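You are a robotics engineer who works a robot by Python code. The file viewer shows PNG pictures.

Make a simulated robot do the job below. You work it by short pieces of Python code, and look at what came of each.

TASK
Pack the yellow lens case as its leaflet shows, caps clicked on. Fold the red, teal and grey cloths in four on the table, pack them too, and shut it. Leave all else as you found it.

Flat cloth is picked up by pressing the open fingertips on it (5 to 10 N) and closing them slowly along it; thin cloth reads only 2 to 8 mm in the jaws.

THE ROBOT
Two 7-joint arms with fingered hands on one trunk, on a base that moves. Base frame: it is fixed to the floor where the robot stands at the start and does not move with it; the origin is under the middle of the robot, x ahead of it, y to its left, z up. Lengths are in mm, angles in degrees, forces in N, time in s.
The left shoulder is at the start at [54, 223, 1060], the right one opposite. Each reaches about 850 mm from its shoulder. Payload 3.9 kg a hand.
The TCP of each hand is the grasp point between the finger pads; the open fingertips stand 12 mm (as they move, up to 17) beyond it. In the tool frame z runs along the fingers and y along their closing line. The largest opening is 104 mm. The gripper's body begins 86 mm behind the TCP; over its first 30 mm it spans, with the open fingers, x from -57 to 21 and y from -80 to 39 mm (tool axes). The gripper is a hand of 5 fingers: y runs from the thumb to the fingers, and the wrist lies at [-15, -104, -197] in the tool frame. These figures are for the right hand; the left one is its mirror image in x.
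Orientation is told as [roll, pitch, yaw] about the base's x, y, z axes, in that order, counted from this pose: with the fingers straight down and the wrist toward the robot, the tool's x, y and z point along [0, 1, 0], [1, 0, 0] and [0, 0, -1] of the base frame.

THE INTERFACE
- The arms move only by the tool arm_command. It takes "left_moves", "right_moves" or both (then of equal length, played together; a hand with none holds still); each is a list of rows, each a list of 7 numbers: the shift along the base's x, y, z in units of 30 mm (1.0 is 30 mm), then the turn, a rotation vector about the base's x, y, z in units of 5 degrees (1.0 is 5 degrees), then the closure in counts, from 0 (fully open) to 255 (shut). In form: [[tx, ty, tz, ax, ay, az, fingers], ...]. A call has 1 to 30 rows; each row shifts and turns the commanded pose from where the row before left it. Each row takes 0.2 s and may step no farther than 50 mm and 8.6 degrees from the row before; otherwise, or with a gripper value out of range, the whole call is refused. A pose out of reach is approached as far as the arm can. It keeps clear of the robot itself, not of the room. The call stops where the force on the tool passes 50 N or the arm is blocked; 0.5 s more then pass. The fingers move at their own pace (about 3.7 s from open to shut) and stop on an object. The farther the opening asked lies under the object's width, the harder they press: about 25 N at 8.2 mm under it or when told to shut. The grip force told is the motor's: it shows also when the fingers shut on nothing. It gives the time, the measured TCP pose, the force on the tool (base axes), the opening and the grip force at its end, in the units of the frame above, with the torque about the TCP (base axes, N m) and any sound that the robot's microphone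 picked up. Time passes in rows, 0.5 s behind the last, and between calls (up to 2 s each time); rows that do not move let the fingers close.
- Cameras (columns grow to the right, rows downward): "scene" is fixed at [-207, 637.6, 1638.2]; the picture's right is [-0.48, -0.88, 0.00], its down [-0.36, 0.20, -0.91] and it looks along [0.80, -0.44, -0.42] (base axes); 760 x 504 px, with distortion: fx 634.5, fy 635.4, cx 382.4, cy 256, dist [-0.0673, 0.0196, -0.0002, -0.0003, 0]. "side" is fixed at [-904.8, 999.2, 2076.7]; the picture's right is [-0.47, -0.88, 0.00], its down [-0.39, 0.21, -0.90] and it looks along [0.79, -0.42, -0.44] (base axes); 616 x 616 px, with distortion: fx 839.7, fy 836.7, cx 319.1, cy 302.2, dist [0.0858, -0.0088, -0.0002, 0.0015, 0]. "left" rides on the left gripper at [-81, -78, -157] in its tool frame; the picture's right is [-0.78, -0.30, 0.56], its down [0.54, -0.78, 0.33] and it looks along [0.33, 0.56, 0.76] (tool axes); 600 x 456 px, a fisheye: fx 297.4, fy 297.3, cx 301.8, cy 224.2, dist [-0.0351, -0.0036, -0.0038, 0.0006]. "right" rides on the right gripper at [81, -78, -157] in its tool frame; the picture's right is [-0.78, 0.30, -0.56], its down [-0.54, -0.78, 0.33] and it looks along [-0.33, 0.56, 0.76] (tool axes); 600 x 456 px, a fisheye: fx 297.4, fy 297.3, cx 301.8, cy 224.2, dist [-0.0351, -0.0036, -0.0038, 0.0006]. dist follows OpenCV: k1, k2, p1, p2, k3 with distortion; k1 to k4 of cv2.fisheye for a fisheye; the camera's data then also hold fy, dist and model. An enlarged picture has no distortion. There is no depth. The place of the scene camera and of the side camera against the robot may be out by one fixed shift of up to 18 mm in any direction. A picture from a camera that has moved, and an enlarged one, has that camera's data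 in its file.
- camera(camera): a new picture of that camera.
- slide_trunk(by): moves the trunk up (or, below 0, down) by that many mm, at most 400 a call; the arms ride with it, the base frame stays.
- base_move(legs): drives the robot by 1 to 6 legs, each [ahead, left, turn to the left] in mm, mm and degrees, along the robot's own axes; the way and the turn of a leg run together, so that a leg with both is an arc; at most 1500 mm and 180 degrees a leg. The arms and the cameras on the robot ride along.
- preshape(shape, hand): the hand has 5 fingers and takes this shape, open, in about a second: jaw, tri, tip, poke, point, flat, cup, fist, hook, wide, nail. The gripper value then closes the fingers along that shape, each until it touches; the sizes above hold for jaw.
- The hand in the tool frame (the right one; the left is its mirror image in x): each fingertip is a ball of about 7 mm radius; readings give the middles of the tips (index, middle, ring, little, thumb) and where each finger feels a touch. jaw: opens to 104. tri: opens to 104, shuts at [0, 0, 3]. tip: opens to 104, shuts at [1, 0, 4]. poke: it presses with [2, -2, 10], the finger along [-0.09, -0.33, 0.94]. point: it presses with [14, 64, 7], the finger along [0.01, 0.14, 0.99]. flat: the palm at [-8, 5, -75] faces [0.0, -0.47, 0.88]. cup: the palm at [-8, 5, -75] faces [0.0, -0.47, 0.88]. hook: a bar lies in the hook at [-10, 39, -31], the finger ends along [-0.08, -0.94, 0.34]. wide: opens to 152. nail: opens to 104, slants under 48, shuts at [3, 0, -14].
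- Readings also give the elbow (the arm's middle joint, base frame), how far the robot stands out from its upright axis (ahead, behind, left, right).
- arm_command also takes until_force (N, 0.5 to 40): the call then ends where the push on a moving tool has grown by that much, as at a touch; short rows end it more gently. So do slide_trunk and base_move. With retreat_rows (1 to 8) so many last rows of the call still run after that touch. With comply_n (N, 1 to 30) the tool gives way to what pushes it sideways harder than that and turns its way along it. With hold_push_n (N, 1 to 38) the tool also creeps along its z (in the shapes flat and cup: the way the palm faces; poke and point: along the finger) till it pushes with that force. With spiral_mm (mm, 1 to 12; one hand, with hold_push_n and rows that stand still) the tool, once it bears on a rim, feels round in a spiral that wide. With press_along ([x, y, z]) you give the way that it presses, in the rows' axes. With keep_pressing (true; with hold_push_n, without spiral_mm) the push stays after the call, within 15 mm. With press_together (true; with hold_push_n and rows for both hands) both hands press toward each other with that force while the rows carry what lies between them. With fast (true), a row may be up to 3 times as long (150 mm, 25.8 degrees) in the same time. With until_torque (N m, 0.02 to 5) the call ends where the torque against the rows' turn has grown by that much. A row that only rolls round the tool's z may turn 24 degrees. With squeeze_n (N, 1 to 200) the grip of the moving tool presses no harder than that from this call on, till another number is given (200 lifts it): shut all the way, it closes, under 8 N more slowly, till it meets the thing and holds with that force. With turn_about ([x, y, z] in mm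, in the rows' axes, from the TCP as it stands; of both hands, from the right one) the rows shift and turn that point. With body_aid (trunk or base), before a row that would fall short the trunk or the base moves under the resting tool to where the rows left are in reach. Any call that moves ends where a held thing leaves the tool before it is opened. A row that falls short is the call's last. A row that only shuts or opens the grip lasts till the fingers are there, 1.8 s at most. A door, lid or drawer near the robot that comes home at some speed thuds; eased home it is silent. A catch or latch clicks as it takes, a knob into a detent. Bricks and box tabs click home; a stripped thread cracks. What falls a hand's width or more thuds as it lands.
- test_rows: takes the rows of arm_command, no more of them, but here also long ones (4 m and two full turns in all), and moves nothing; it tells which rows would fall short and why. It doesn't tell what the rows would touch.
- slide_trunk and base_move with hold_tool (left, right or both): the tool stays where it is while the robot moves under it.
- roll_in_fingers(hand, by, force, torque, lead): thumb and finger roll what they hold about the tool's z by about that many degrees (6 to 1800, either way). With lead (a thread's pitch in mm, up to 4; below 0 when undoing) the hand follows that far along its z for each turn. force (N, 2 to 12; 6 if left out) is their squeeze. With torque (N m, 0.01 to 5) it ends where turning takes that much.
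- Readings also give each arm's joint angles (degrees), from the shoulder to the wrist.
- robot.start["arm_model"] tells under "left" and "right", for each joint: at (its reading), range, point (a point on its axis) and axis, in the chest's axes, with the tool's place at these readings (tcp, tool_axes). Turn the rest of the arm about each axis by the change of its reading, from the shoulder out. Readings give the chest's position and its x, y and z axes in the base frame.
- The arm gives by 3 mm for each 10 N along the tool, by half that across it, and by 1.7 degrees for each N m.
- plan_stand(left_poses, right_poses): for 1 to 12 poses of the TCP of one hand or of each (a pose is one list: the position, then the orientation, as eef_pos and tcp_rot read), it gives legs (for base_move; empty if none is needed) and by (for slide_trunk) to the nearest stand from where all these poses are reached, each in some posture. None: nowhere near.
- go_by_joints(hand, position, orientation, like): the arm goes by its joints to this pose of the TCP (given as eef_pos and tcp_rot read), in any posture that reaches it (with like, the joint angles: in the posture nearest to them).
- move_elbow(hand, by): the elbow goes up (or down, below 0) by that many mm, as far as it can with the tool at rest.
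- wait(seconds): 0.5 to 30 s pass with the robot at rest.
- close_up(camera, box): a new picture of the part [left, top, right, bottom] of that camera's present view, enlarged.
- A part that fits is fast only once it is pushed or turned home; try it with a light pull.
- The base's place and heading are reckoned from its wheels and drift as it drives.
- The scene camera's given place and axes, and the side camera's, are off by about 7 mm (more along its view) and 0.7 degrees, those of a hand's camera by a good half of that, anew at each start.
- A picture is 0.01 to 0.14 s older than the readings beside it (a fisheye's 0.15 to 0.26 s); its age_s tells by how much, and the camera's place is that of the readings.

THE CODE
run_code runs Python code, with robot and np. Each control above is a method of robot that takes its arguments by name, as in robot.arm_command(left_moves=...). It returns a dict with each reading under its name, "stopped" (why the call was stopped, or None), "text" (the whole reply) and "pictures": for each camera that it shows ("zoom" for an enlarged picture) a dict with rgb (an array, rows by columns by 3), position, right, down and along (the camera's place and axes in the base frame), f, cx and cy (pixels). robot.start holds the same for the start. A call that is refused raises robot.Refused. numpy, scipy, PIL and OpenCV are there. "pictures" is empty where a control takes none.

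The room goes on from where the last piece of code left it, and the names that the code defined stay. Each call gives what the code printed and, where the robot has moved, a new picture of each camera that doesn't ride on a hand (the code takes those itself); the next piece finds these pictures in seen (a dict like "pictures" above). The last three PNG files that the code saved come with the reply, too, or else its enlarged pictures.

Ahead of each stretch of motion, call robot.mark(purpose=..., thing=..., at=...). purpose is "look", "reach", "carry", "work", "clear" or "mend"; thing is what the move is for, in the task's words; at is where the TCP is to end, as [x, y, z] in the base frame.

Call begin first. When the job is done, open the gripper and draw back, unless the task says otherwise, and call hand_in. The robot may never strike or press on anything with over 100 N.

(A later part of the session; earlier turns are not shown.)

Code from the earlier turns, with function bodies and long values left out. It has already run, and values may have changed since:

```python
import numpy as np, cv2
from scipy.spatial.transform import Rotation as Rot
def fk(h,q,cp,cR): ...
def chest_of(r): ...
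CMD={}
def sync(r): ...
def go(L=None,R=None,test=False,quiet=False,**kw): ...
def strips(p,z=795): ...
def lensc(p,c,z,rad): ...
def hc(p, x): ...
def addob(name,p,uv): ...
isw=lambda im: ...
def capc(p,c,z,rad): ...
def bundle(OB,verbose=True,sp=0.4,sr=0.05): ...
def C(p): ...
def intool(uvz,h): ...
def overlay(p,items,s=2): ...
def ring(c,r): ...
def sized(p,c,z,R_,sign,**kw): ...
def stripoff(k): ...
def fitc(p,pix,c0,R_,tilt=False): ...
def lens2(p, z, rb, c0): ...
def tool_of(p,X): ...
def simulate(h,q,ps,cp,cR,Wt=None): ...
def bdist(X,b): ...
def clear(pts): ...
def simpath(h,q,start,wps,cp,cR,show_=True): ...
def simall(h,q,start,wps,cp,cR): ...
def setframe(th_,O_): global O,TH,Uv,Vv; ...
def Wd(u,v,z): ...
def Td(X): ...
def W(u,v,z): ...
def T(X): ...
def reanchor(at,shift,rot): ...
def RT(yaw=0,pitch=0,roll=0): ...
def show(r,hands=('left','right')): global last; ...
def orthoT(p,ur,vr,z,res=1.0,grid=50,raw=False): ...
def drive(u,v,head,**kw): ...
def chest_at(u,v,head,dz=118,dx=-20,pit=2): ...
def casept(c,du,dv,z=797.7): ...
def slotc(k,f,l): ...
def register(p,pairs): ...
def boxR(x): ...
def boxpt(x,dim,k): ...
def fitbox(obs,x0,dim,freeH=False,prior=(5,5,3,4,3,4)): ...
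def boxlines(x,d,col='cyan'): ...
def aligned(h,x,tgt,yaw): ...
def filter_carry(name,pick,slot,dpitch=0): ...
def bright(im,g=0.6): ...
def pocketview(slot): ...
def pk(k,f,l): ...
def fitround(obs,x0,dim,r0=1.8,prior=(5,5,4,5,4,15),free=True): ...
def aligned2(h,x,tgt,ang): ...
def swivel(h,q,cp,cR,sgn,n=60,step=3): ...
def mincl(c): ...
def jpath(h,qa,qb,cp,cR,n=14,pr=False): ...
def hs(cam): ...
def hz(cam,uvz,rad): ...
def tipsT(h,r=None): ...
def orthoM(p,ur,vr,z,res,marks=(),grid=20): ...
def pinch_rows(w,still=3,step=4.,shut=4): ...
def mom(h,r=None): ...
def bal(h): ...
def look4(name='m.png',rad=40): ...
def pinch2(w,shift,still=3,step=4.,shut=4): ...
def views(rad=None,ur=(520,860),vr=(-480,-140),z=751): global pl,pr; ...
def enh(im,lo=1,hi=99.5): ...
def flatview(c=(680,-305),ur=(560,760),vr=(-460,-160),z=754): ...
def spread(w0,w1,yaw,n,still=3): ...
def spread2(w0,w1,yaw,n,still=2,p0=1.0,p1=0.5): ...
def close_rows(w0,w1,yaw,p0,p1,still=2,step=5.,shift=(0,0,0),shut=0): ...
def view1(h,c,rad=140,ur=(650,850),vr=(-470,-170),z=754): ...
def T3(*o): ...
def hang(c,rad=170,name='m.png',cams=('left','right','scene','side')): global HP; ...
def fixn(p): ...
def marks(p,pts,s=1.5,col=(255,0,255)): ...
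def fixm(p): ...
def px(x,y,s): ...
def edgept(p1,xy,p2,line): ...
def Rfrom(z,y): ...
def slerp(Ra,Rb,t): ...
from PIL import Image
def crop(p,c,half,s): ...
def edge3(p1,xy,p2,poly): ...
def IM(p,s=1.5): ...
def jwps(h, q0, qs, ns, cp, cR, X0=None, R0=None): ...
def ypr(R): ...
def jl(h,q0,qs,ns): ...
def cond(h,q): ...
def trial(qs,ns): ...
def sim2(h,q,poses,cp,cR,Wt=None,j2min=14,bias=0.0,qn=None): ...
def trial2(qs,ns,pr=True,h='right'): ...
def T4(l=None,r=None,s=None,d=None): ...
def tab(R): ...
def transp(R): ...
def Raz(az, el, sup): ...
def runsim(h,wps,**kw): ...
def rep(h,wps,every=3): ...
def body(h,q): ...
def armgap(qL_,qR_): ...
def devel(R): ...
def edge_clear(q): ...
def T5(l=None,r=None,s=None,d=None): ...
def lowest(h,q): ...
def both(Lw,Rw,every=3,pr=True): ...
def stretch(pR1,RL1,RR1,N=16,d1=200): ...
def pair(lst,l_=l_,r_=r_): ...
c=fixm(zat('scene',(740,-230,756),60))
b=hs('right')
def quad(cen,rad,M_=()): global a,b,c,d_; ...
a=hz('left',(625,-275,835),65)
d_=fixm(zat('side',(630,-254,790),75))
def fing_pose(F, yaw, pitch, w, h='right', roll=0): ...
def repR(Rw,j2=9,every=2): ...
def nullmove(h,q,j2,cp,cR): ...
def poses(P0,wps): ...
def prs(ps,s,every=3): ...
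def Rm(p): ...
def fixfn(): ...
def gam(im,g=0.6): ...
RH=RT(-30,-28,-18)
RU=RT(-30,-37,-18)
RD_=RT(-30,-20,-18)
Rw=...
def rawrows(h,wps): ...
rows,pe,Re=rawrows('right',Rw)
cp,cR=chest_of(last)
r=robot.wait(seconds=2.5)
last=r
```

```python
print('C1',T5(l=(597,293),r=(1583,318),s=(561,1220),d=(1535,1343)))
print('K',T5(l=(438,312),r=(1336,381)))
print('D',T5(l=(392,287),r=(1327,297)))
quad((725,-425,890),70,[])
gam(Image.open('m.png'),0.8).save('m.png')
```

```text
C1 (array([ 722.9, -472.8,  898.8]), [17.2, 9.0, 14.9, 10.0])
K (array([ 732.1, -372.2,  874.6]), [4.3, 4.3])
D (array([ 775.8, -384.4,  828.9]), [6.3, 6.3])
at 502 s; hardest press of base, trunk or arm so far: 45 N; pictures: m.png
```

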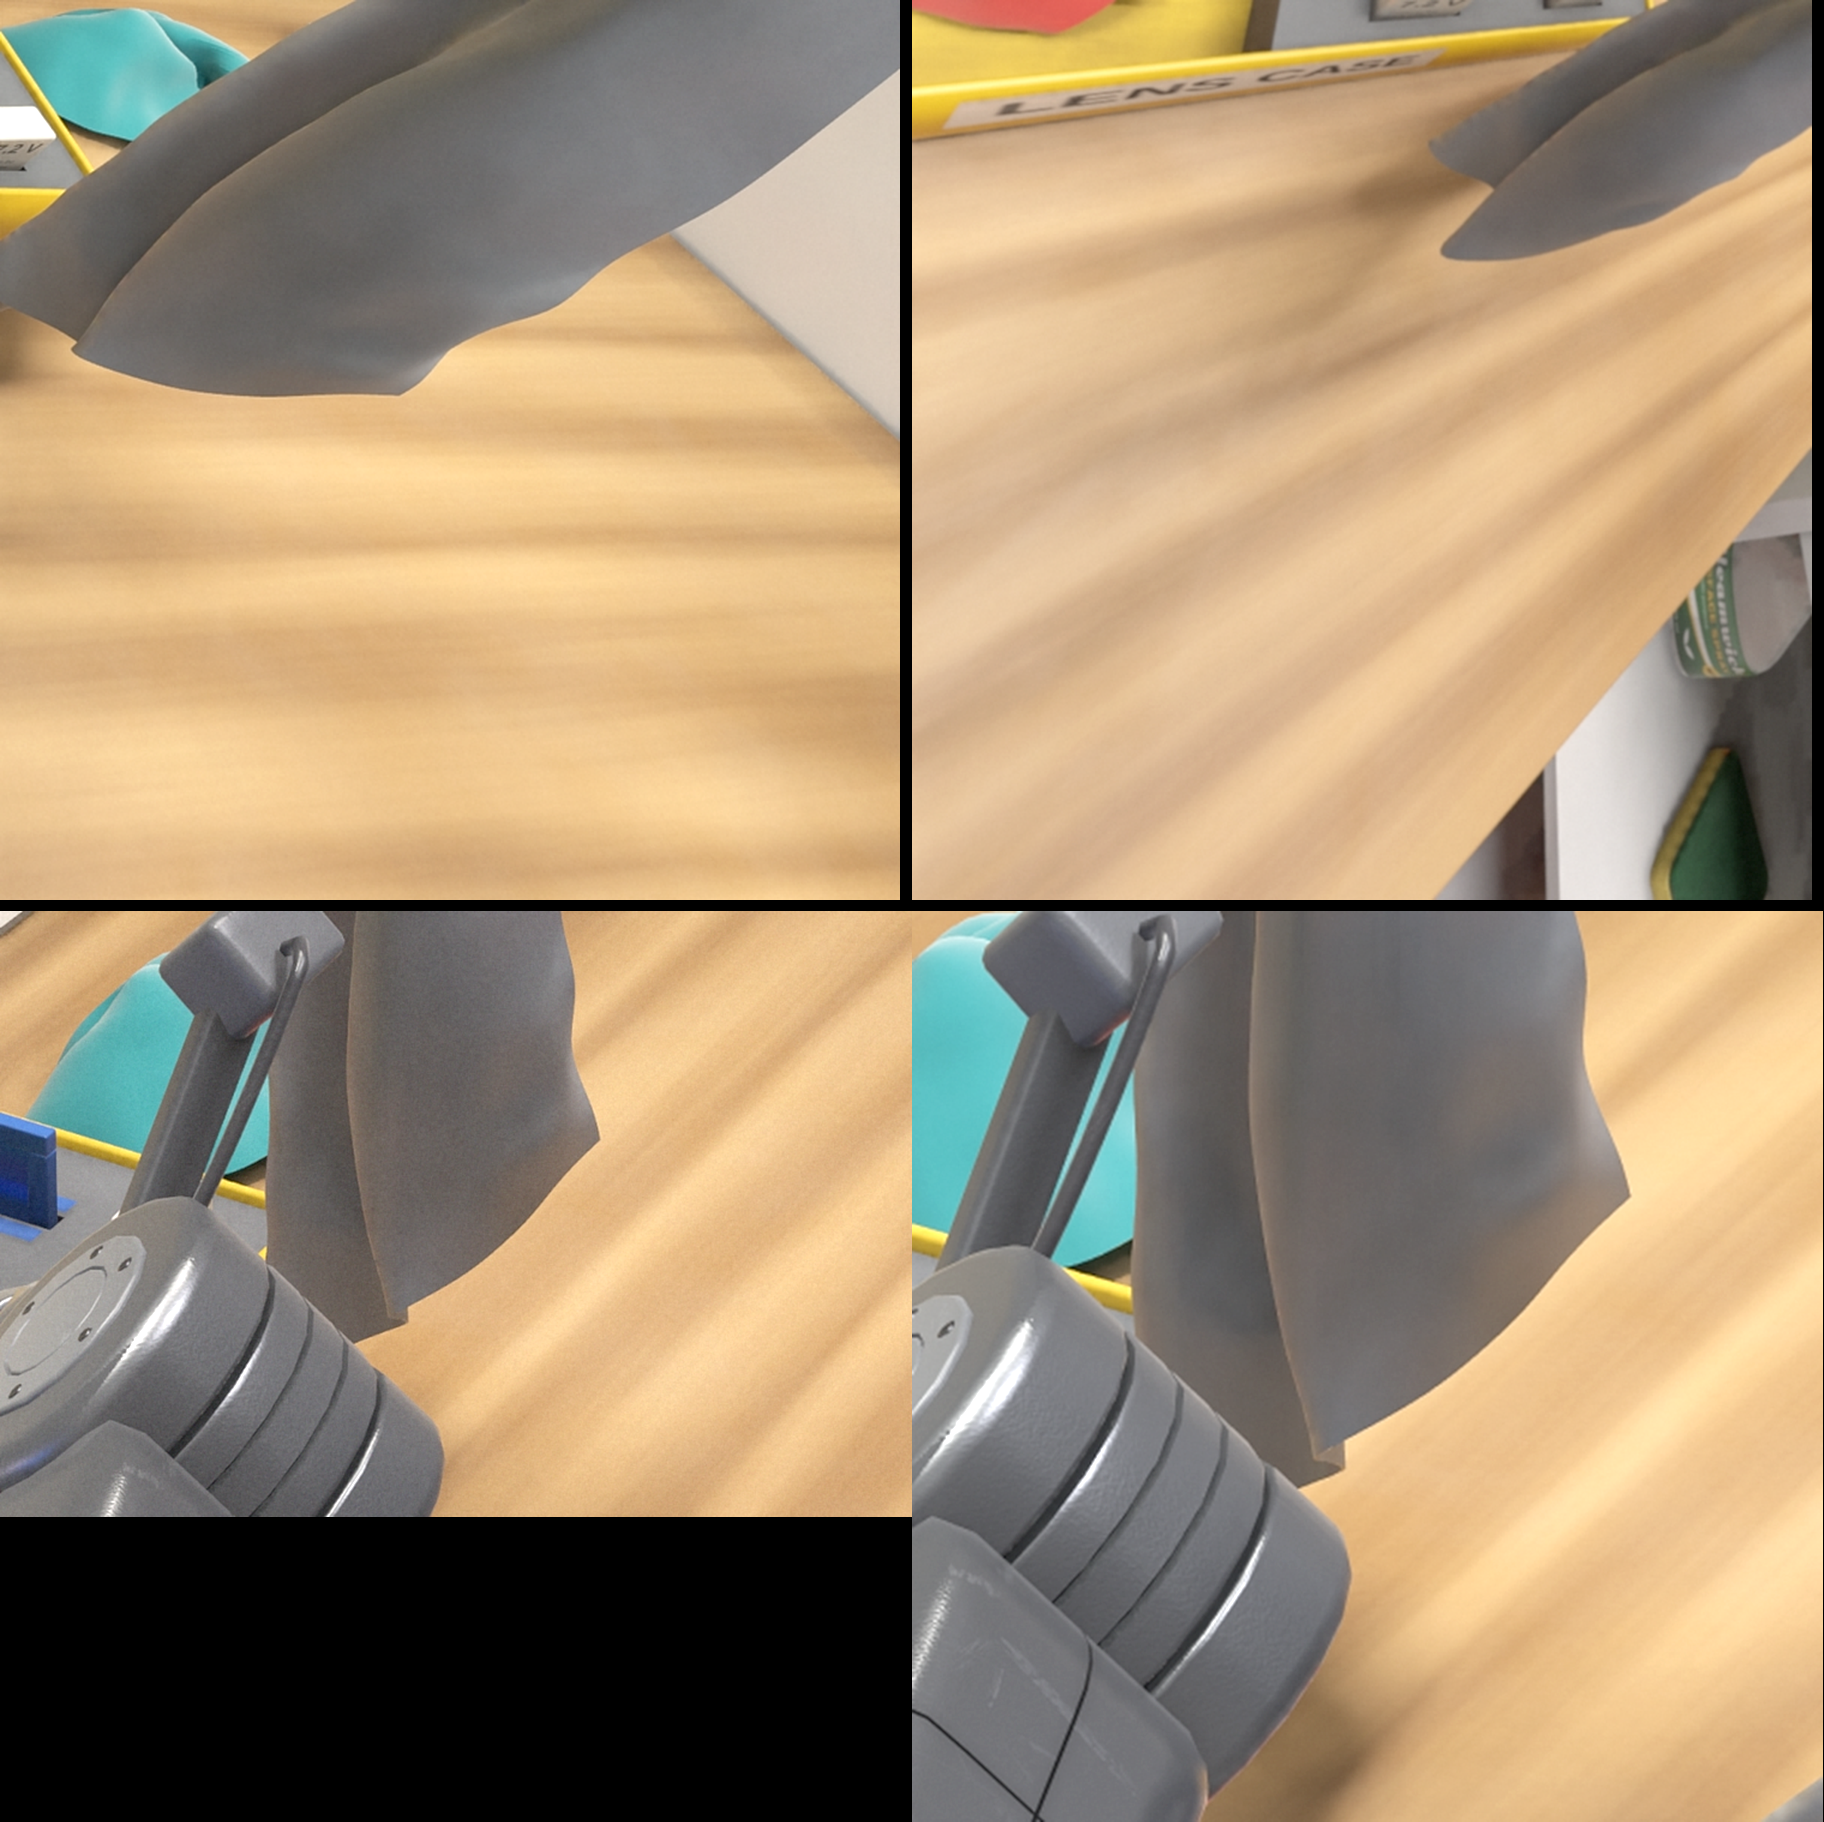

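```python
print('C1',T5(l=(400,395),s=(600,1138),d=(1630,1195)))
print('K',T5(l=(72,349),r=(1440,250),s=(390,1310),d=(1320,1452)))
print('kink',T5(l=(447,350),s=(573,1055),d=(1584,1075)))
dp=lambda x,y:px(x-912,y-912,1.48)
polyb=[dp(*p) for p in [(1630,1195),(1575,1250),(1525,1312),(1470,1362),(1400,1410),(1320,1452)]]
for xy in [(350,394),(300,395),(240,395),(180,385),(120,368)]: print('bottom',edge3(a,px(*xy,1.5),d_,polyb))
polyu=[dp(*p) for p in [(1630,1195),(1610,1135),(1584,1075),(1586,1020),(1586,970),(1576,915)]]
for xy in [(425,378),(447,350),(490,331),(550,310),(600,272)]: print('up',edge3(a,px(*xy,1.5),d_,polyu))
print(T(a['position']),T(b['position']),T(c['position']),T(d_['position']))
```

```text
C1 (array([ 717.4, -452.3,  888.9]), [0.9, 0.8, 0.5])
K (array([ 736.7, -371.4,  870.8]), [1.8, 0.4, 1.4, 0.9])
kink (array([ 718.6, -435.9,  920.9]), [3.1, 2.1, 1.2])
bottom (array([ 718. , -435.5,  887.8]), 0.0)
bottom (array([ 719.2, -423.2,  883.8]), 0.0)
bottom (array([ 720.4, -406.9,  880.8]), 0.1)
bottom (array([ 724.7, -393.1,  876.9]), 0.0)
bottom (array([ 731.4, -380.8,  872.7]), 0.0)
up (array([ 717.8, -447.1,  900.2]), 0.0)
up (array([ 721.2, -444.6,  911.7]), 0.0)
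up (array([ 719.5, -437.2,  928.1]), 0.0)
up (array([ 718. , -434.2,  944. ]), 0.0)
up (array([ 720.9, -434.9,  956.4]), 1.1)
[ 637.2 -119.7 1118.1] [ 718.5 -262.6 1162.2] [ 152.1  665.1 1635. ] [-255.7 1345.2 2088.4]
at 502 s; hardest press of base, trunk or arm so far: 45 N; pictures: none, as the robot has not moved
```

```python
cp,cR=chest_of(last); qR=np.array(last['right_joint angles'])
print(np.array(robot.start['arm_model']['right']['range']).tolist())
def reachR(p,R_,dz=0,q=None,h='right',j2=-3):
    cp,cR=chest_of(last); cp=cp+np.array([0,0,dz]); q=np.array(last[h+'_joint angles']) if q is None else q
    X0,R0_,_,_=fk(h,q,cp,cR); N=14
    ps=[(X0+(W(*p)-X0)*(i/N),slerp(R0_,R_,i/N)) for i in range(1,N+1)]
    s=sim2(h,q,ps,cp,cR,j2min=j2); return s[-1]
for dz in (0,90):
  for p in [(765,-480,1075),(780,-540,1075),(840,-500,1075)]:
    for ypr_ in [(-30,-10,-45),(-15,-10,-45),(0,0,-45),(0,-5,-60),(-20,-10,-65),(20,5,-50)]:
        y=reachR(p,RT(*ypr_),dz)
        print(dz,p,ypr_,np.round(RT(*ypr_).T@[0,0,-1],2),y[0].round().astype(int),y[1].round().astype(int),'%.2f'%y[2],edge_clear(y[0]))
```

```text
[[-66.0, 170.0], [-23.0, 147.0], [-147.0, 147.0], [2.0, 144.0], [-164.0, 164.0], [-115.0, 115.0], [-172.0, 172.0]]
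0 (765, -480, 1075) (-30, -10, -45) [ 0.7 -0.2  0.7] [  69   -3  -47   72  -24 -114   18] [ 500 -465 1069] 0.09 112
0 (765, -480, 1075) (-15, -10, -45) [ 0.7 -0.2  0.7] [  66    4  -48   86  -16 -113   12] [ 484 -501 1050] 0.00 74
0 (765, -480, 1075) (0, 0, -45) [0.7 0.  0.7] [  66    7  -45   91   -3 -110   -1] [ 478 -521 1052] 0.00 54
0 (765, -480, 1075) (0, -5, -60) [ 0.9 -0.1  0.5] [  66    9  -57   92  -14 -108    0] [ 474 -526 1048] 0.00 49
0 (765, -480, 1075) (-20, -10, -65) [ 0.9 -0.2  0.4] [  66   -3  -55   71  -34 -114    5] [ 493 -461 1051] 0.01 114
0 (765, -480, 1075) (20, 5, -50) [0.8 0.1 0.6] [  65   15  -46   99    9 -102  -14] [ 459 -559 1048] 0.00 16
0 (780, -540, 1075) (-30, -10, -45) [ 0.7 -0.2  0.7] [  70    3  -46   70  -20 -112   17] [ 495 -498 1074] 0.00 80
0 (780, -540, 1075) (-15, -10, -45) [ 0.7 -0.2  0.7] [  66   10  -45   84  -13 -106   10] [ 474 -532 1052] 0.00 43
0 (780, -540, 1075) (0, 0, -45) [0.7 0.  0.7] [  66   13  -42   88    0 -103   -4] [ 467 -552 1056] 0.00 24
0 (780, -540, 1075) (0, -5, -60) [ 0.9 -0.1  0.5] [  66   15  -53   90  -11 -101   -1] [ 460 -559 1050] 0.00 16
0 (780, -540, 1075) (-20, -10, -65) [ 0.9 -0.2  0.4] [  70    5  -58   71  -25 -110    9] [ 490 -506 1067] 0.00 70
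0 (780, -540, 1075) (20, 5, -50) [0.8 0.1 0.6] [ 65  21 -43  96  13 -95 -18] [ 443 -589 1053] 0.00 -14
0 (840, -500, 1075) (-30, -10, -45) [ 0.7 -0.2  0.7] [  87   -6  -68   41    5 -101   33] [ 521 -450 1159] 0.00 155
0 (840, -500, 1075) (-15, -10, -45) [ 0.7 -0.2  0.7] [ 73  -1 -47  63 -15 -98  14] [ 504 -476 1086] 0.00 104
0 (840, -500, 1075) (0, 0, -45) [0.7 0.  0.7] [ 73   3 -45  68  -2 -95  -1] [ 498 -500 1087] 0.00 81
0 (840, -500, 1075) (0, -5, -60) [ 0.9 -0.1  0.5] [ 71   4 -55  71 -13 -94   1] [ 494 -502 1075] 0.00 76
0 (840, -500, 1075) (-20, -10, -65) [ 0.9 -0.2  0.4] [  83   -7  -73   41   -7 -100   21] [ 519 -439 1135] 0.00 154
0 (840, -500, 1075) (20, 5, -50) [0.8 0.1 0.6] [ 71  11 -47  79  10 -89 -17] [ 480 -541 1076] 0.00 39
90 (765, -480, 1075) (-30, -10, -45) [ 0.7 -0.2  0.7] [  61   -2  -51   70  -25 -113   27] [ 479 -466 1113] 0.00 109
90 (765, -480, 1075) (-15, -10, -45) [ 0.7 -0.2  0.7] [  57    6  -52   85  -19 -107   20] [ 457 -503 1093] 0.00 72
90 (765, -480, 1075) (0, 0, -45) [0.7 0.  0.7] [  57   10  -50   91   -6 -102    6] [ 450 -527 1096] 0.00 48
90 (765, -480, 1075) (0, -5, -60) [ 0.9 -0.1  0.5] [  57   10  -61   89  -19 -102    8] [ 449 -527 1095] 0.00 48
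90 (765, -480, 1075) (-20, -10, -65) [ 0.9 -0.2  0.4] [  61   -1  -63   67  -29 -112   18] [ 478 -467 1113] 0.00 108
90 (765, -480, 1075) (20, 5, -50) [0.8 0.1 0.6] [ 56  18 -52  99   4 -93  -8] [ 429 -568 1097] 0.00 7
90 (780, -540, 1075) (-30, -10, -45) [ 0.7 -0.2  0.7] [  62    3  -48   68  -22 -106   25] [ 474 -496 1117] 0.00 79
90 (780, -540, 1075) (-15, -10, -45) [ 0.7 -0.2  0.7] [  57   11  -49   83  -16 -100   18] [ 449 -533 1098] 0.00 42
90 (780, -540, 1075) (0, 0, -45) [0.7 0.  0.7] [ 58  15 -46  88  -3 -96   3] [ 440 -557 1102] 0.00 18
90 (780, -540, 1075) (0, -5, -60) [ 0.9 -0.1  0.5] [ 57  16 -57  88 -16 -95   7] [ 436 -558 1099] 0.00 17
90 (780, -540, 1075) (-20, -10, -65) [ 0.9 -0.2  0.4] [  62    4  -60   66  -28 -105   17] [ 472 -498 1115] 0.00 77
90 (780, -540, 1075) (20, 5, -50) [0.8 0.1 0.6] [ 57  24 -49  96   8 -86 -11] [ 414 -596 1105] 0.00 -21
90 (840, -500, 1075) (-30, -10, -45) [ 0.7 -0.2  0.7] [ 78  -6 -69  38   1 -97  39] [ 515 -444 1200] 0.00 141
90 (840, -500, 1075) (-15, -10, -45) [ 0.7 -0.2  0.7] [ 65   0 -50  61 -18 -92  21] [ 487 -476 1132] 0.00 99
90 (840, -500, 1075) (0, 0, -45) [0.7 0.  0.7] [ 64   4 -48  68  -5 -89   5] [ 479 -503 1131] 0.00 72
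90 (840, -500, 1075) (0, -5, -60) [ 0.9 -0.1  0.5] [ 63   4 -59  68 -17 -88   9] [ 476 -500 1124] 0.00 75
90 (840, -500, 1075) (-20, -10, -65) [ 0.9 -0.2  0.4] [ 74 -10 -73  34 -13 -94  28] [ 511 -420 1180] 0.00 159
90 (840, -500, 1075) (20, 5, -50) [0.8 0.1 0.6] [ 63  13 -51  79   6 -81 -11] [ 459 -546 1125] 0.00 29
at 502 s; hardest press of base, trunk or arm so far: 45 N; pictures: none, as the robot has not moved
```

```python
Rw=[dict(p=(785,-480,1080),R=RT(-16,-10,-50),n=7)]
repR(Rw,j2=-3)
r=go(R=Rw)
r=robot.wait(seconds=2); last=r; sync(r)
quad((765,-460,920),170,[])
gam(Image.open('m.png'),0.8).save('m.png')
```

```text
1 [ 770 -448 1087] q [  63    1  -45   91  -23 -111   28] elb [ 481 -482 1034] shelf 93 err 0.00 gap 133
3 [ 776 -461 1084] q [  65    1  -47   86  -21 -111   22] elb [ 487 -485 1047] shelf 90 err 0.00 gap 136
5 [ 782 -474 1081] q [  68    1  -50   80  -19 -111   15] elb [ 492 -486 1060] shelf 90 err 0.00 gap 140
6 [ 785 -480 1080] q [  69    1  -51   77  -19 -111   12] elb [ 495 -486 1065] shelf 90 err 0.00 gap 142
t 503.9 stopped: 
R UVz [ 785.8 -479.8 1079.8] ypr [-15.9 -10.2 -49.9] F [0.3 0.4 0.9] w 0.0 gf 9.3 elb [ 494. -487. 1063.] q [  69.    1.  -50.   78.  -19. -111.   12.]
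  > hardest press of base, trunk or arm so far: 45 N
  > stops so far: 1
at 508 s; hardest press of base, trunk or arm so far: 45 N; pictures: scene, side, m.png
```

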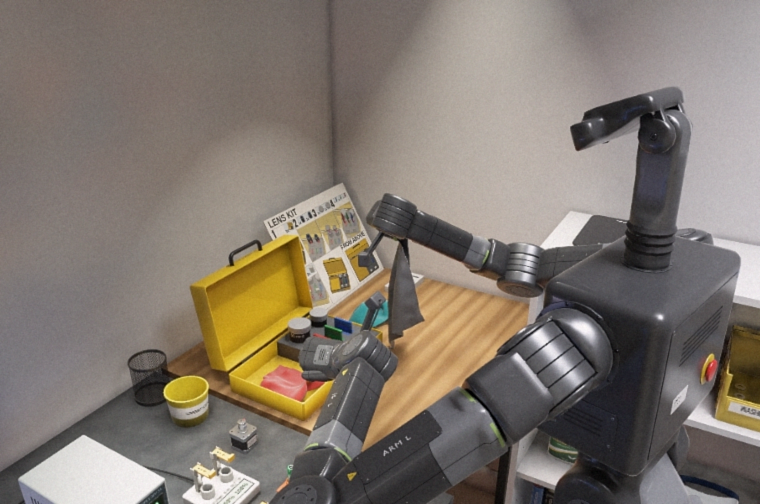

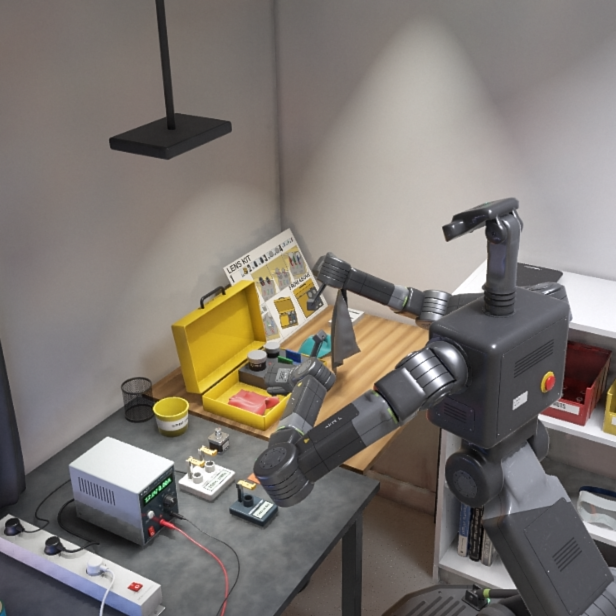

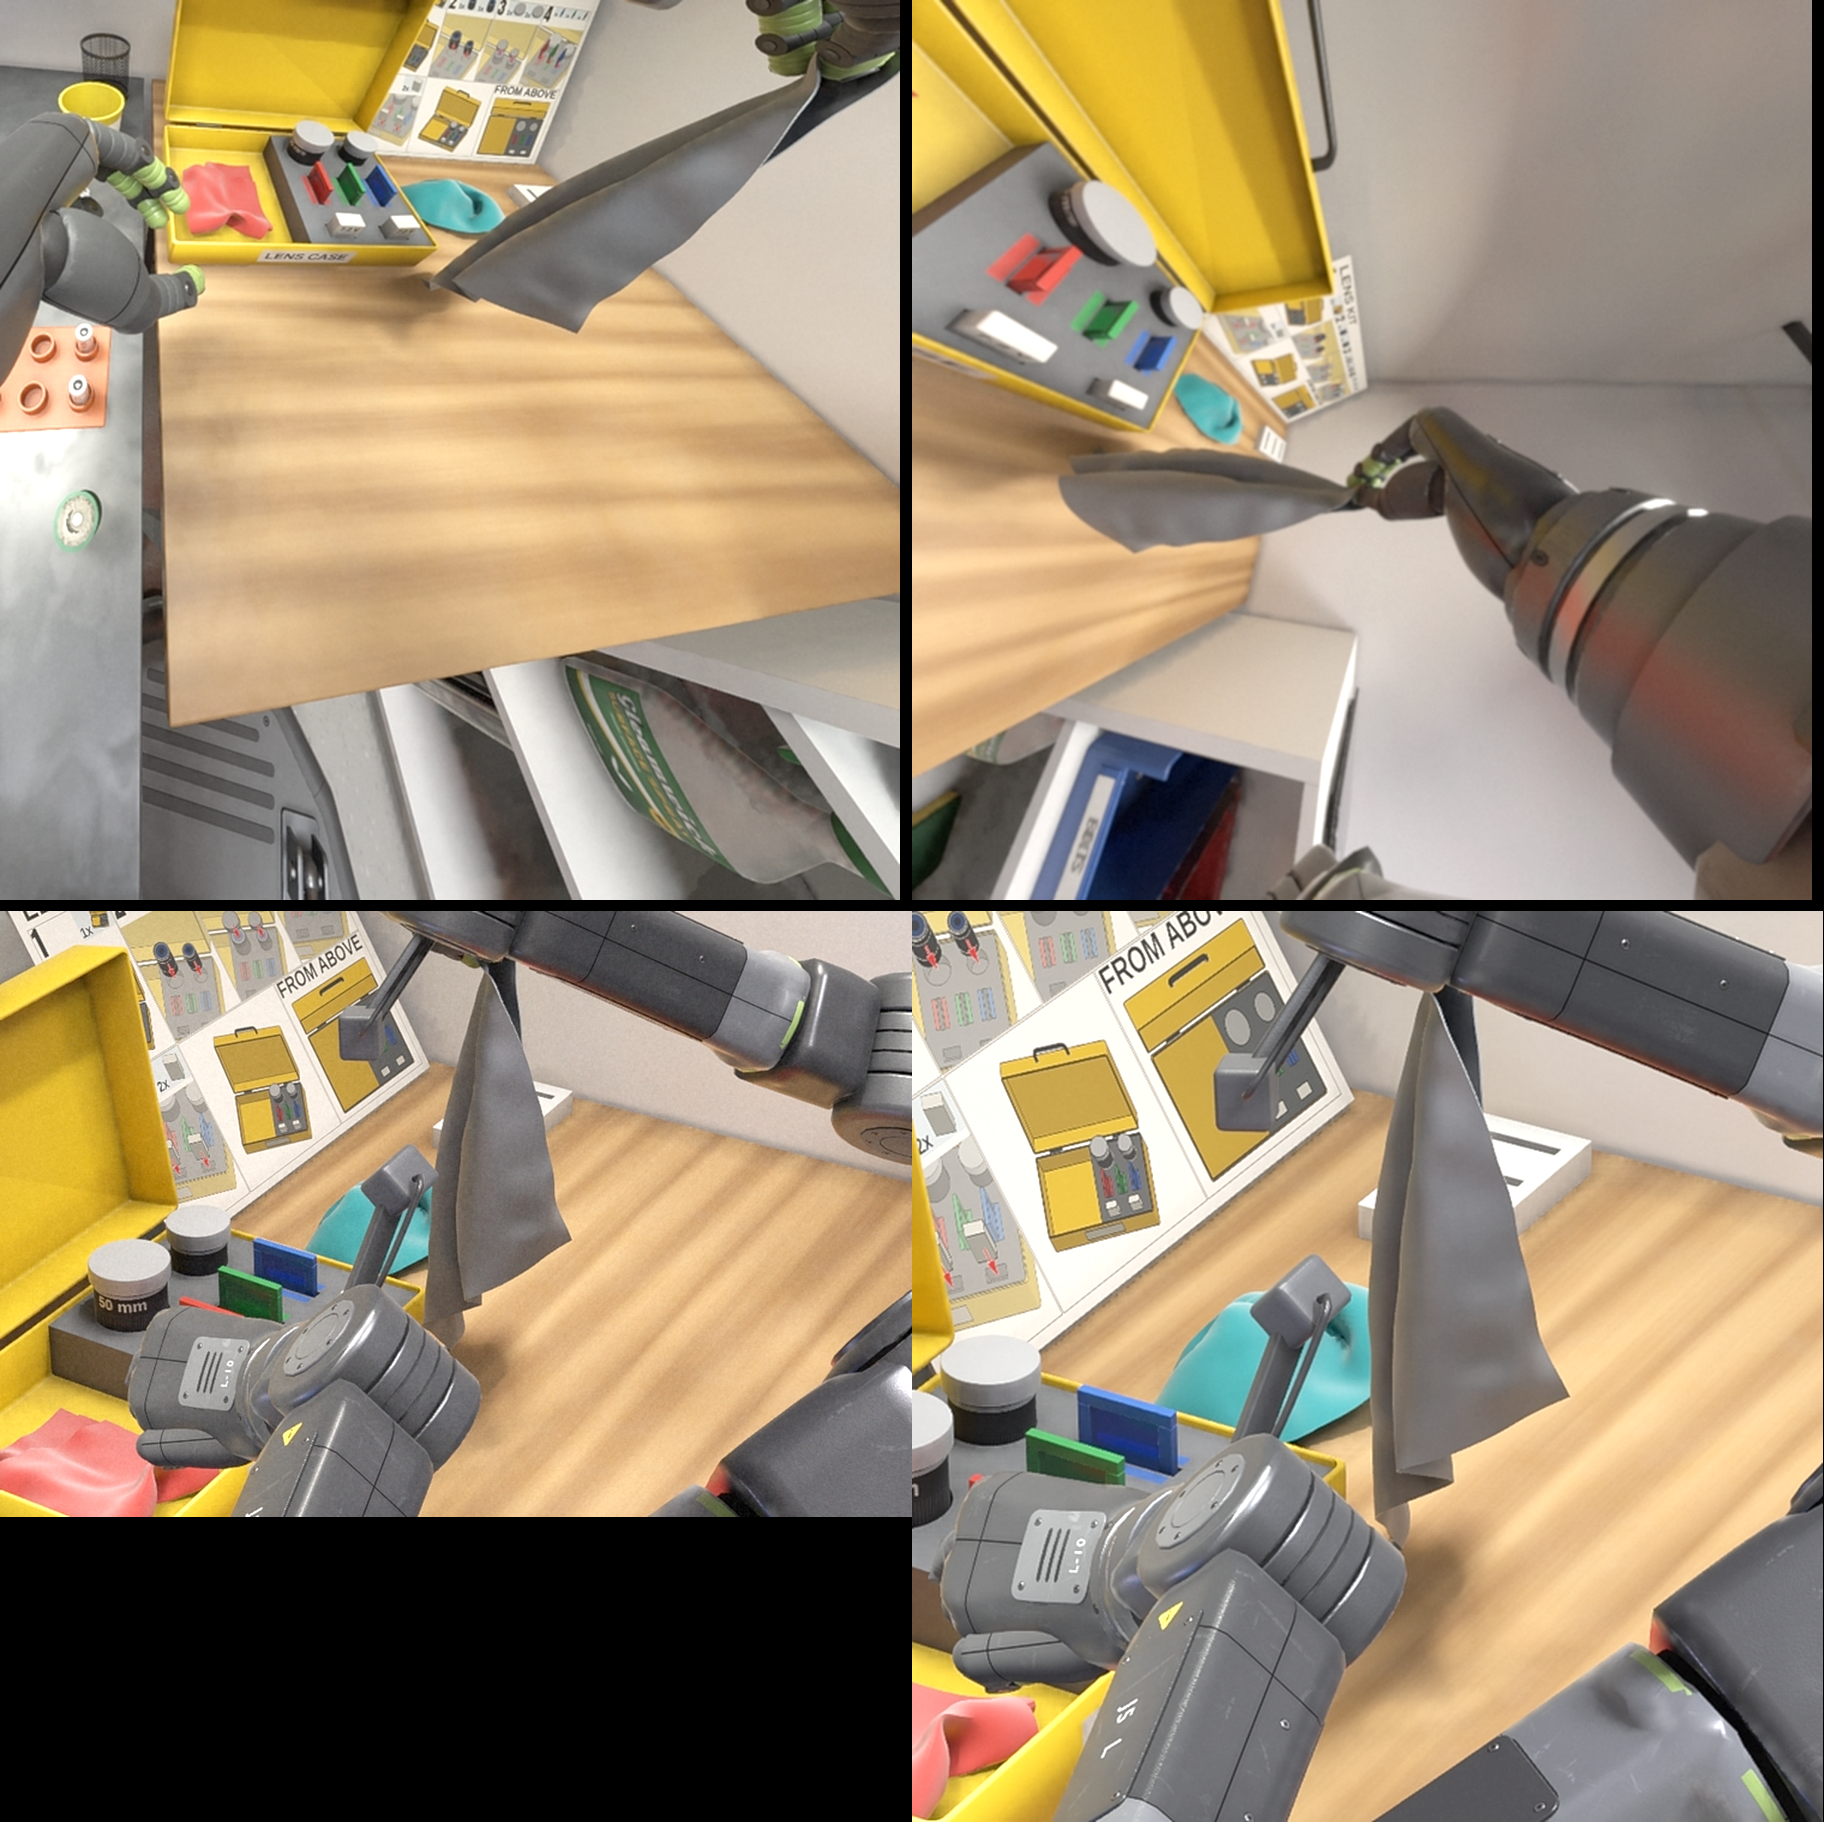

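```python
print('C1',T5(l=(578,332),r=(1136,551),s=(570,1240),d=(1569,1397)))
print('K',T5(l=(452,285),r=(1059,478),s=(467,1298),d=(1399,1468)))
dp=lambda x,y:px(x-912,y-912,1.48)
polyb=[dp(*p) for p in [(1569,1397),(1520,1420),(1460,1448),(1399,1468)]]
for xy in [(550,322),(515,310),(480,298)]: print('bottom',edge3(a,px(*xy,1.5),d_,polyb))
polyu=[dp(*p) for p in [(1569,1397),(1542,1360),(1530,1290),(1510,1205),(1488,1125),(1470,1070)]]
for xy in [(592,306),(640,274),(700,228),(760,165)]: print('up',edge3(a,px(*xy,1.5),d_,polyu))
```

```text
C1 (array([ 713.4, -479.7,  886. ]), [2.6, 2.7, 4.7, 2.1])
K (array([ 764.2, -425.6,  858.1]), [2.5, 3.4, 3.7, 2.3])
bottom (array([ 720. , -463.1,  882.4]), 0.1)
bottom (array([ 731.4, -443.9,  878.1]), 0.1)
bottom (array([ 741.3, -417.2,  878.5]), 0.1)
up (array([ 722. , -472.2,  909.8]), 0.0)
up (array([ 727.3, -466.6,  950.8]), 0.1)
up (array([ 734.5, -458.9,  994.2]), 0.2)
up (array([ 750.3, -462.3, 1032.4]), 0.0)
at 508 s; hardest press of base, trunk or arm so far: 45 N; pictures: none, as the robot has not moved
```

```python
cp0,cR0=chest_of(last)
off0=np.array([713.4+0,-479.7,886.])-np.array([785.8,-479.8,1079.8])+np.array([11,13,13])
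res_=[]
qLs=np.array(last['left_joint angles'])
for dz in (0,):
  for yR in (-30,-42,-55):
    for p in [(760,-440,1075),(760,-500,1075),(760,-560,1075),(720,-500,1075),(720,-560,1075),(800,-500,1075)]:
        y=reachR(p,RT(yR,-10,-50),dz)
        print(yR,p,y[0].round().astype(int),y[1].round().astype(int),'%.3f'%y[2],edge_clear(y[0]))
        if y[2]>0.01: continue
        a_=np.radians(yR+16); o_=np.array([off0[0]*np.cos(a_)-off0[1]*np.sin(a_),off0[0]*np.sin(a_)+off0[1]*np.cos(a_),off0[2]])
        P_=np.array(p)+o_
        for ps_,rl in [(55,-70),(70,-70),(85,-70),(70,-50),(85,-50)]:
            z_=reachR(tuple(P_),RT(ps_,0,rl),dz,h='left')
            if z_[2]<0.01: print('      L',ps_,rl,'mism',round(50+yR+16+90-ps_),P_.round(),z_[0].round().astype(int),z_[1].round().astype(int),armgap(z_[0],y[0]),lowest('left',z_[0]))
```

```text
-30 (760, -440, 1075) [  81   -3  -70   66    0 -114   33] [ 516 -465 1127] 0.230 128
-30 (760, -500, 1075) [  67   -3  -45   71  -31 -114   12] [ 496 -464 1057] 0.063 111
-30 (760, -560, 1075) [  69    6  -47   74  -23 -114   14] [ 486 -515 1064] 0.007 61
-30 (720, -500, 1075) [  60   -3  -40   84  -41 -114    4] [ 479 -461 1022] 0.142 114
-30 (720, -560, 1075) [  58    2  -34   86  -41 -114    0] [ 467 -488 1011] 0.009 88
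-30 (800, -500, 1075) [  77   -3  -57   56  -13 -112   24] [ 512 -466 1110] 0.000 120
      L 55 -70 mism 71 [ 744. -472.  894.] [ 48 -16 -77  61 -33 -91 169] [ 502 -148  969] (39, 'cam', 'fore') (861, 'hand', (671, -434))
-42 (760, -440, 1075) [  85   -9  -72   49    5 -114   40] [ 522 -429 1150] 0.261 170
-42 (760, -500, 1075) [  79   -3  -60   56  -12 -114   30] [ 514 -466 1117] 0.211 123
-42 (760, -560, 1075) [  69   -3  -37   60  -37 -114   15] [ 501 -467 1071] 0.018 109
-42 (720, -500, 1075) [  68   -3  -47   71  -33 -114   16] [ 498 -463 1064] 0.327 113
-42 (720, -560, 1075) [  61   -3  -31   74  -48 -114    5] [ 483 -465 1030] 0.081 110
-42 (800, -500, 1075) [  87  -10  -69   34    1 -112   35] [ 523 -427 1159] 0.000 175
      L 55 -70 mism 59 [ 751. -461.  894.] [ 48 -13 -77  64 -33 -91 168] [ 507 -136  965] (80, 'cam', 'fore') (861, 'hand', (678, -423))
-55 (760, -440, 1075) [  90  -22  -69   17    3 -114   43] [ 519 -358 1177] 0.113 204
-55 (760, -500, 1075) [  87  -10  -67   32    0 -114   40] [ 523 -423 1160] 0.182 179
-55 (760, -560, 1075) [  84   -3  -61   38   -8 -114   35] [ 518 -465 1146] 0.129 135
-55 (720, -500, 1075) [  79   -4  -59   55  -13 -114   34] [ 515 -458 1120] 0.469 131
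-55 (720, -560, 1075) [  70   -3  -38   58  -40 -114   19] [ 502 -468 1076] 0.260 110
-55 (800, -500, 1075) [  91  -20  -67   10    1 -107   39] [ 519 -362 1188] 0.075 204
at 508 s; hardest press of base, trunk or arm so far: 45 N; pictures: none, as the robot has not moved
```

```python
rng_=np.random.default_rng(0)
def allsol(h,p,R_,dz=0,n=40):
    cp,cR=chest_of(last); cp=cp+np.array([0,0,dz]); rg=np.array(robot.start['arm_model'][h]['range']); out=[]
    for k in range(n):
        q=rg[:,0]+(rg[:,1]-rg[:,0])*rng_.random(7); q[0]=rng_.uniform(0,90); q[1]=rng_.uniform(-10,70); q[2]=rng_.uniform(-100,20); q[3]=rng_.uniform(40,120)
        s=sim2(h,q,[(W(*p),R_)]*10,cp,cR,j2min=-50)[-1]
        if s[2]<0.004 and s[0][1]>-12: out.append(s)
    out.sort(key=lambda s:(s[0][5]>0,s[1][2])); return out
for P_ in [(750,-460,894)]:
  for ps_,rl in [(70,-70),(85,-70),(70,-45),(70,-90)]:
    print('--',P_,ps_,rl)
    for s in allsol('left',P_,RT(ps_,0,rl),0,30)[::2]: print(s[0].round().astype(int),s[1].round().astype(int))
```

```text
-- (750, -460, 894) 70 -70
-- (750, -460, 894) 85 -70
-- (750, -460, 894) 70 -45
-- (750, -460, 894) 70 -90
at 508 s; hardest press of base, trunk or arm so far: 45 N; pictures: none, as the robot has not moved
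```

```python
import time
t0=time.time(); out=[]
for dz in (0,90):
  for yR,pt,rl_ in [(-30,-10,-50),(-42,-10,-50),(-52,-10,-50),(-62,-10,-50)]:
    best=None
    for p in [(740,-560,1070),(760,-500,1070),(770,-560,1070),(790,-440,1070),(790,-500,1070),(810,-400,1070),(810,-450,1070)]:
        y=reachR(p,RT(yR,pt,rl_),dz,j2=-10)
        if y[2]>0.005: continue
        a_=np.radians(yR+16); o_=np.array([off0[0]*np.cos(a_)-off0[1]*np.sin(a_),off0[0]*np.sin(a_)+off0[1]*np.cos(a_),off0[2]])
        P_=np.array(p)+o_; A_=np.radians(50+yR+16+90); n_=Wd(np.cos(A_),np.sin(A_),0)
        for ps_,ptl,rl in [(55,0,-70),(62,0,-70),(70,0,-70),(62,0,-50),(72,0,-50),(80,0,-40),(65,20,-70),(65,-20,-70),(75,-20,-55),(75,20,-55)]:
            z_=reachR(tuple(P_),RT(ps_,ptl,rl),dz,h='left',j2=-10)
            if z_[2]<0.005:
                mm=np.degrees(np.arccos(RT(ps_,ptl,rl)[:,1]@n_))
                out.append((round(mm),dz,yR,p,y[0].round().astype(int).tolist(),(ps_,ptl,rl),z_[0].round().astype(int).tolist()))
        if time.time()-t0>100: break
out.sort(key=lambda x:x[0])
for o in out[:25]: print(o)
print(time.time()-t0)
```

```text
(42, 90, -42, (790, -440, 1070), [77, -19, -66, 26, -7, -109, 44], (72, 0, -50), [46, -19, -74, 49, -19, -100, 168])
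(46, 90, -30, (810, -400, 1070), [76, -19, -69, 33, -6, -105, 41], (80, 0, -40), [52, -19, -71, 44, -6, -104, 165])
(52, 0, -42, (790, -500, 1070), [79, -10, -52, 41, -20, -114, 28], (62, 0, -70), [46, -20, -75, 56, -36, -95, 171])
(52, 0, -42, (790, -500, 1070), [79, -10, -52, 41, -20, -114, 28], (62, 0, -50), [56, -21, -75, 56, -12, -102, 158])
(52, 90, -42, (790, -440, 1070), [77, -19, -66, 26, -7, -109, 44], (62, 0, -50), [44, -11, -75, 62, -20, -96, 161])
(54, 0, -30, (810, -400, 1070), [85, -18, -69, 37, 0, -111, 34], (72, 0, -50), [52, -10, -71, 71, -16, -113, 158])
(54, 0, -30, (810, -400, 1070), [85, -18, -69, 37, 0, -111, 34], (75, -20, -55), [49, -18, -72, 54, -36, -113, 150])
(54, 0, -30, (810, -400, 1070), [85, -18, -69, 37, 0, -111, 34], (75, 20, -55), [40, -10, -55, 80, -26, -104, 163])
(54, 0, -30, (810, -450, 1070), [82, -10, -64, 46, -6, -111, 30], (72, 0, -50), [57, -20, -73, 55, -11, -108, 163])
(54, 90, -30, (790, -440, 1070), [68, -10, -59, 52, -19, -111, 33], (72, 0, -50), [46, -21, -72, 46, -21, -99, 168])
(54, 90, -30, (810, -400, 1070), [76, -19, -69, 33, -6, -105, 41], (72, 0, -50), [46, -12, -73, 57, -19, -101, 166])
(56, 0, -30, (810, -400, 1070), [85, -18, -69, 37, 0, -111, 34], (70, 0, -70), [38, -10, -66, 72, -46, -101, 164])
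(59, 0, -42, (790, -500, 1070), [79, -10, -52, 41, -20, -114, 28], (55, 0, -70), [46, -14, -76, 65, -35, -91, 168])
(59, 90, -42, (790, -440, 1070), [77, -19, -66, 26, -7, -109, 44], (55, 0, -70), [28, -9, -62, 64, -57, -77, 169])
(63, 0, -30, (810, -400, 1070), [85, -18, -69, 37, 0, -111, 34], (65, 20, -70), [31, -7, -55, 85, -40, -90, 166])
(63, 0, -30, (810, -400, 1070), [85, -18, -69, 37, 0, -111, 34], (65, -20, -70), [35, -9, -67, 68, -60, -96, 152])
(63, 0, -30, (810, -450, 1070), [82, -10, -64, 46, -6, -111, 30], (65, -20, -70), [43, -18, -75, 53, -50, -98, 159])
(63, 90, -30, (810, -400, 1070), [76, -19, -69, 33, -6, -105, 41], (65, -20, -70), [34, -14, -70, 47, -60, -91, 169])
(64, 0, -30, (810, -400, 1070), [85, -18, -69, 37, 0, -111, 34], (62, 0, -70), [33, -7, -61, 80, -50, -91, 158])
(64, 0, -30, (810, -400, 1070), [85, -18, -69, 37, 0, -111, 34], (62, 0, -50), [42, -7, -61, 80, -28, -104, 144])
(64, 0, -30, (810, -450, 1070), [82, -10, -64, 46, -6, -111, 30], (62, 0, -70), [46, -11, -76, 67, -34, -97, 170])
(64, 0, -30, (810, -450, 1070), [82, -10, -64, 46, -6, -111, 30], (62, 0, -50), [55, -12, -75, 67, -11, -104, 157])
(64, 90, -30, (790, -440, 1070), [68, -10, -59, 52, -19, -111, 33], (62, 0, -50), [44, -14, -74, 59, -22, -96, 161])
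(64, 90, -30, (810, -400, 1070), [76, -19, -69, 33, -6, -105, 41], (62, 0, -70), [28, -9, -60, 63, -57, -82, 171])
(64, 90, -30, (810, -400, 1070), [76, -19, -69, 33, -6, -105, 41], (62, 0, -50), [36, -9, -61, 68, -34, -92, 152])
7.134145975112915
at 508 s; hardest press of base, trunk or arm so far: 45 N; pictures: none, as the robot has not moved
```

```python
for p in [(790,-480,1085),(800,-500,1085),(780,-520,1085)]:
  for ypr_ in [(-10,0,-80),(-20,-5,-80),(-25,-10,-75),(0,10,-80),(-15,10,-70)]:
    y=reachR(p,RT(*ypr_),0,j2=-3)
    print(p,ypr_,y[0].round().astype(int),y[1].round().astype(int),'%.3f'%y[2],edge_clear(y[0]),armgap(qLs,y[0]))
    if y[2]<0.005:
        for ps_,rl in [(20,-80),(35,-75),(50,-70)]:
            z_=reachR((p[0]-45,p[1]+25,p[2]-195),RT(ps_,0,rl),0,h='left',j2=-5)
            print('      L',ps_,rl,z_[0].round().astype(int),'%.3f'%z_[2],armgap(z_[0],y[0]))
```

```text
(790, -480, 1085) (-10, 0, -80) [  72   -1  -67   68  -24 -110   -4] [ 501 -475 1077] 0.000 103 (102, 'cam', 'fore')
      L 20 -80 [ 26   0 -50  83 -46 -36 148] 0.000 (38, 'cam', 'fore')
      L 35 -75 [ 31  -4 -59  80 -48 -61 154] 0.000 (20, 'cam', 'fore')
      L 50 -70 [ 46  -9 -77  71 -33 -88 166] 0.001 (13, 'cam', 'fore')
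(790, -480, 1085) (-20, -5, -80) [  78   -6  -74   53  -18 -114    7] [ 514 -448 1108] 0.000 137 (112, 'cam', 'fore')
      L 20 -80 [ 26   0 -50  83 -46 -36 148] 0.000 (46, 'cam', 'fore')
      L 35 -75 [ 31  -4 -59  80 -48 -61 154] 0.000 (31, 'cam', 'fore')
      L 50 -70 [ 46  -9 -77  71 -33 -88 166] 0.001 (31, 'cam', 'fore')
(790, -480, 1085) (-25, -10, -75) [  79   -8  -74   48  -18 -114   15] [ 517 -435 1115] 0.008 151 (119, 'cam', 'fore')
(790, -480, 1085) (0, 10, -80) [  72    4  -65   77  -16 -107  -15] [ 494 -501 1075] 0.000 76 (108, 'cam', 'fore')
      L 20 -80 [ 26   0 -50  83 -46 -36 148] 0.000 (54, 'cam', 'fore')
      L 35 -75 [ 31  -4 -59  80 -48 -61 154] 0.000 (31, 'cam', 'fore')
      L 50 -70 [ 46  -9 -77  71 -33 -88 166] 0.001 (17, 'cam', 'fore')
(790, -480, 1085) (-15, 10, -70) [  81   -3  -68   58   -3 -113   -1] [ 515 -465 1126] 0.000 127 (136, 'fing', 'cam')
      L 20 -80 [ 26   0 -50  83 -46 -36 148] 0.000 (86, 'cam', 'fore')
      L 35 -75 [ 31  -4 -59  80 -48 -61 154] 0.000 (63, 'cam', 'fore')
      L 50 -70 [ 46  -9 -77  71 -33 -88 166] 0.001 (51, 'cam', 'fore')
(800, -500, 1085) (-10, 0, -80) [  72    1  -66   66  -23 -107   -4] [ 500 -483 1079] 0.000 96 (125, 'cam', 'fore')
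      L 20 -80 [ 28  -3 -50  77 -48 -35 150] 0.000 (39, 'cam', 'fore')
      L 35 -75 [ 37  -5 -65  74 -44 -63 160] 0.000 (23, 'cam', 'fore')
      L 50 -70 [ 48 -12 -77  64 -32 -85 168] 0.000 (20, 'cam', 'fore')
(800, -500, 1085) (-20, -5, -80) [  78   -5  -73   51  -19 -110    7] [ 513 -453 1107] 0.000 132 (134, 'cam', 'fore')
      L 20 -80 [ 28  -3 -50  77 -48 -35 150] 0.000 (45, 'cam', 'fore')
      L 35 -75 [ 37  -5 -65  74 -44 -63 160] 0.000 (33, 'cam', 'fore')
      L 50 -70 [ 48 -12 -77  64 -32 -85 168] 0.000 (38, 'cam', 'fore')
(800, -500, 1085) (-25, -10, -75) [  80   -7  -74   45  -16 -111   15] [ 517 -441 1120] 0.000 147 (139, 'cam', 'fore')
      L 20 -80 [ 28  -3 -50  77 -48 -35 150] 0.000 (55, 'cam', 'fore')
      L 35 -75 [ 37  -5 -65  74 -44 -63 160] 0.000 (44, 'cam', 'fore')
      L 50 -70 [ 48 -12 -77  64 -32 -85 168] 0.000 (49, 'cam', 'fore')
(800, -500, 1085) (0, 10, -80) [  72    6  -65   76  -15 -104  -15] [ 492 -510 1076] 0.000 68 (130, 'cam', 'fore')
      L 20 -80 [ 28  -3 -50  77 -48 -35 150] 0.000 (54, 'cam', 'fore')
      L 35 -75 [ 37  -5 -65  74 -44 -63 160] 0.000 (32, 'cam', 'fore')
      L 50 -70 [ 48 -12 -77  64 -32 -85 168] 0.000 (23, 'cam', 'fore')
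(800, -500, 1085) (-15, 10, -70) [  79   -3  -63   55   -9 -110   -4] [ 514 -465 1117] 0.000 123 (154, 'fing', 'cam')
      L 20 -80 [ 28  -3 -50  77 -48 -35 150] 0.000 (79, 'cam', 'fore')
      L 35 -75 [ 37  -5 -65  74 -44 -63 160] 0.000 (58, 'cam', 'fore')
      L 50 -70 [ 48 -12 -77  64 -32 -85 168] 0.000 (50, 'cam', 'fore')
(780, -520, 1085) (-10, 0, -80) [  71    6  -66   74  -23 -109   -6] [ 490 -511 1071] 0.000 66 (134, 'cam', 'fore')
      L 20 -80 [ 28  -5 -53  76 -50 -38 153] 0.000 (34, 'cam', 'fore')
      L 35 -75 [ 45  -6 -78  72 -37 -71 168] 0.001 (16, 'cam', 'fore')
      L 50 -70 [ 47 -17 -78  60 -34 -86 168] 0.000 (10, 'cam', 'fore')
(780, -520, 1085) (-20, -5, -80) [  73    0  -66   61  -28 -112    1] [ 501 -480 1080] 0.000 99 (139, 'cam', 'fore')
      L 20 -80 [ 28  -5 -53  76 -50 -38 153] 0.000 (32, 'cam', 'fore')
      L 35 -75 [ 45  -6 -78  72 -37 -71 168] 0.001 (14, 'cam', 'fore')
      L 50 -70 [ 47 -17 -78  60 -34 -86 168] 0.000 (15, 'cam', 'fore')
(780, -520, 1085) (-25, -10, -75) [  73   -2  -63   57  -29 -113    8] [ 505 -467 1085] 0.000 112 (145, 'cam', 'fore')
      L 20 -80 [ 28  -5 -53  76 -50 -38 153] 0.000 (35, 'cam', 'fore')
      L 35 -75 [ 45  -6 -78  72 -37 -71 168] 0.001 (20, 'cam', 'fore')
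      L 50 -70 [ 47 -17 -78  60 -34 -86 168] 0.000 (20, 'cam', 'fore')
(780, -520, 1085) (0, 10, -80) [  70   10  -64   83  -15 -106  -16] [ 480 -535 1069] 0.000 42 (143, 'cam', 'fore')
      L 20 -80 [ 28  -5 -53  76 -50 -38 153] 0.000 (51, 'cam', 'fore')
      L 35 -75 [ 45  -6 -78  72 -37 -71 168] 0.001 (28, 'cam', 'fore')
      L 50 -70 [ 47 -17 -78  60 -34 -86 168] 0.000 (15, 'cam', 'fore')
(780, -520, 1085) (-15, 10, -70) [  74    1  -57   65  -15 -112   -9] [ 503 -487 1092] 0.000 94 (164, 'cam', 'fore')
      L 20 -80 [ 28  -5 -53  76 -50 -38 153] 0.000 (62, 'cam', 'fore')
      L 35 -75 [ 45  -6 -78  72 -37 -71 168] 0.001 (40, 'cam', 'fore')
      L 50 -70 [ 47 -17 -78  60 -34 -86 168] 0.000 (28, 'cam', 'fore')
at 508 s; hardest press of base, trunk or arm so far: 45 N; pictures: none, as the robot has not moved
```

```python
Rw=[dict(p=(795,-492,1085),R=RT(-15,10,-76),n=7)]
repR(Rw,j2=-3,every=7)
r=go(R=Rw)
r=robot.wait(seconds=2); last=r; sync(r)
quad((770,-470,915),150,[])
gam(Image.open('m.png'),0.8).save('m.png')
```

```text
6 [ 795 -492 1085] q [  79   -3  -69   56   -9 -111   -5] elb [ 514 -464 1116] shelf 124 err 0.00 gap 137
t 510.3 stopped: 
R UVz [ 794.9 -491.4 1084.5] ypr [-14.8   9.9 -76.2] F [-0.   0.5  1. ] w 0.0 gf 8.8 elb [ 515. -472. 1124.] q [  81.   -2.  -72.   58.   -5. -112.   -3.]
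  > hardest press of base, trunk or arm so far: 45 N
  > stops so far: 1
at 513 s; hardest press of base, trunk or arm so far: 45 N; pictures: scene, side, m.png
```

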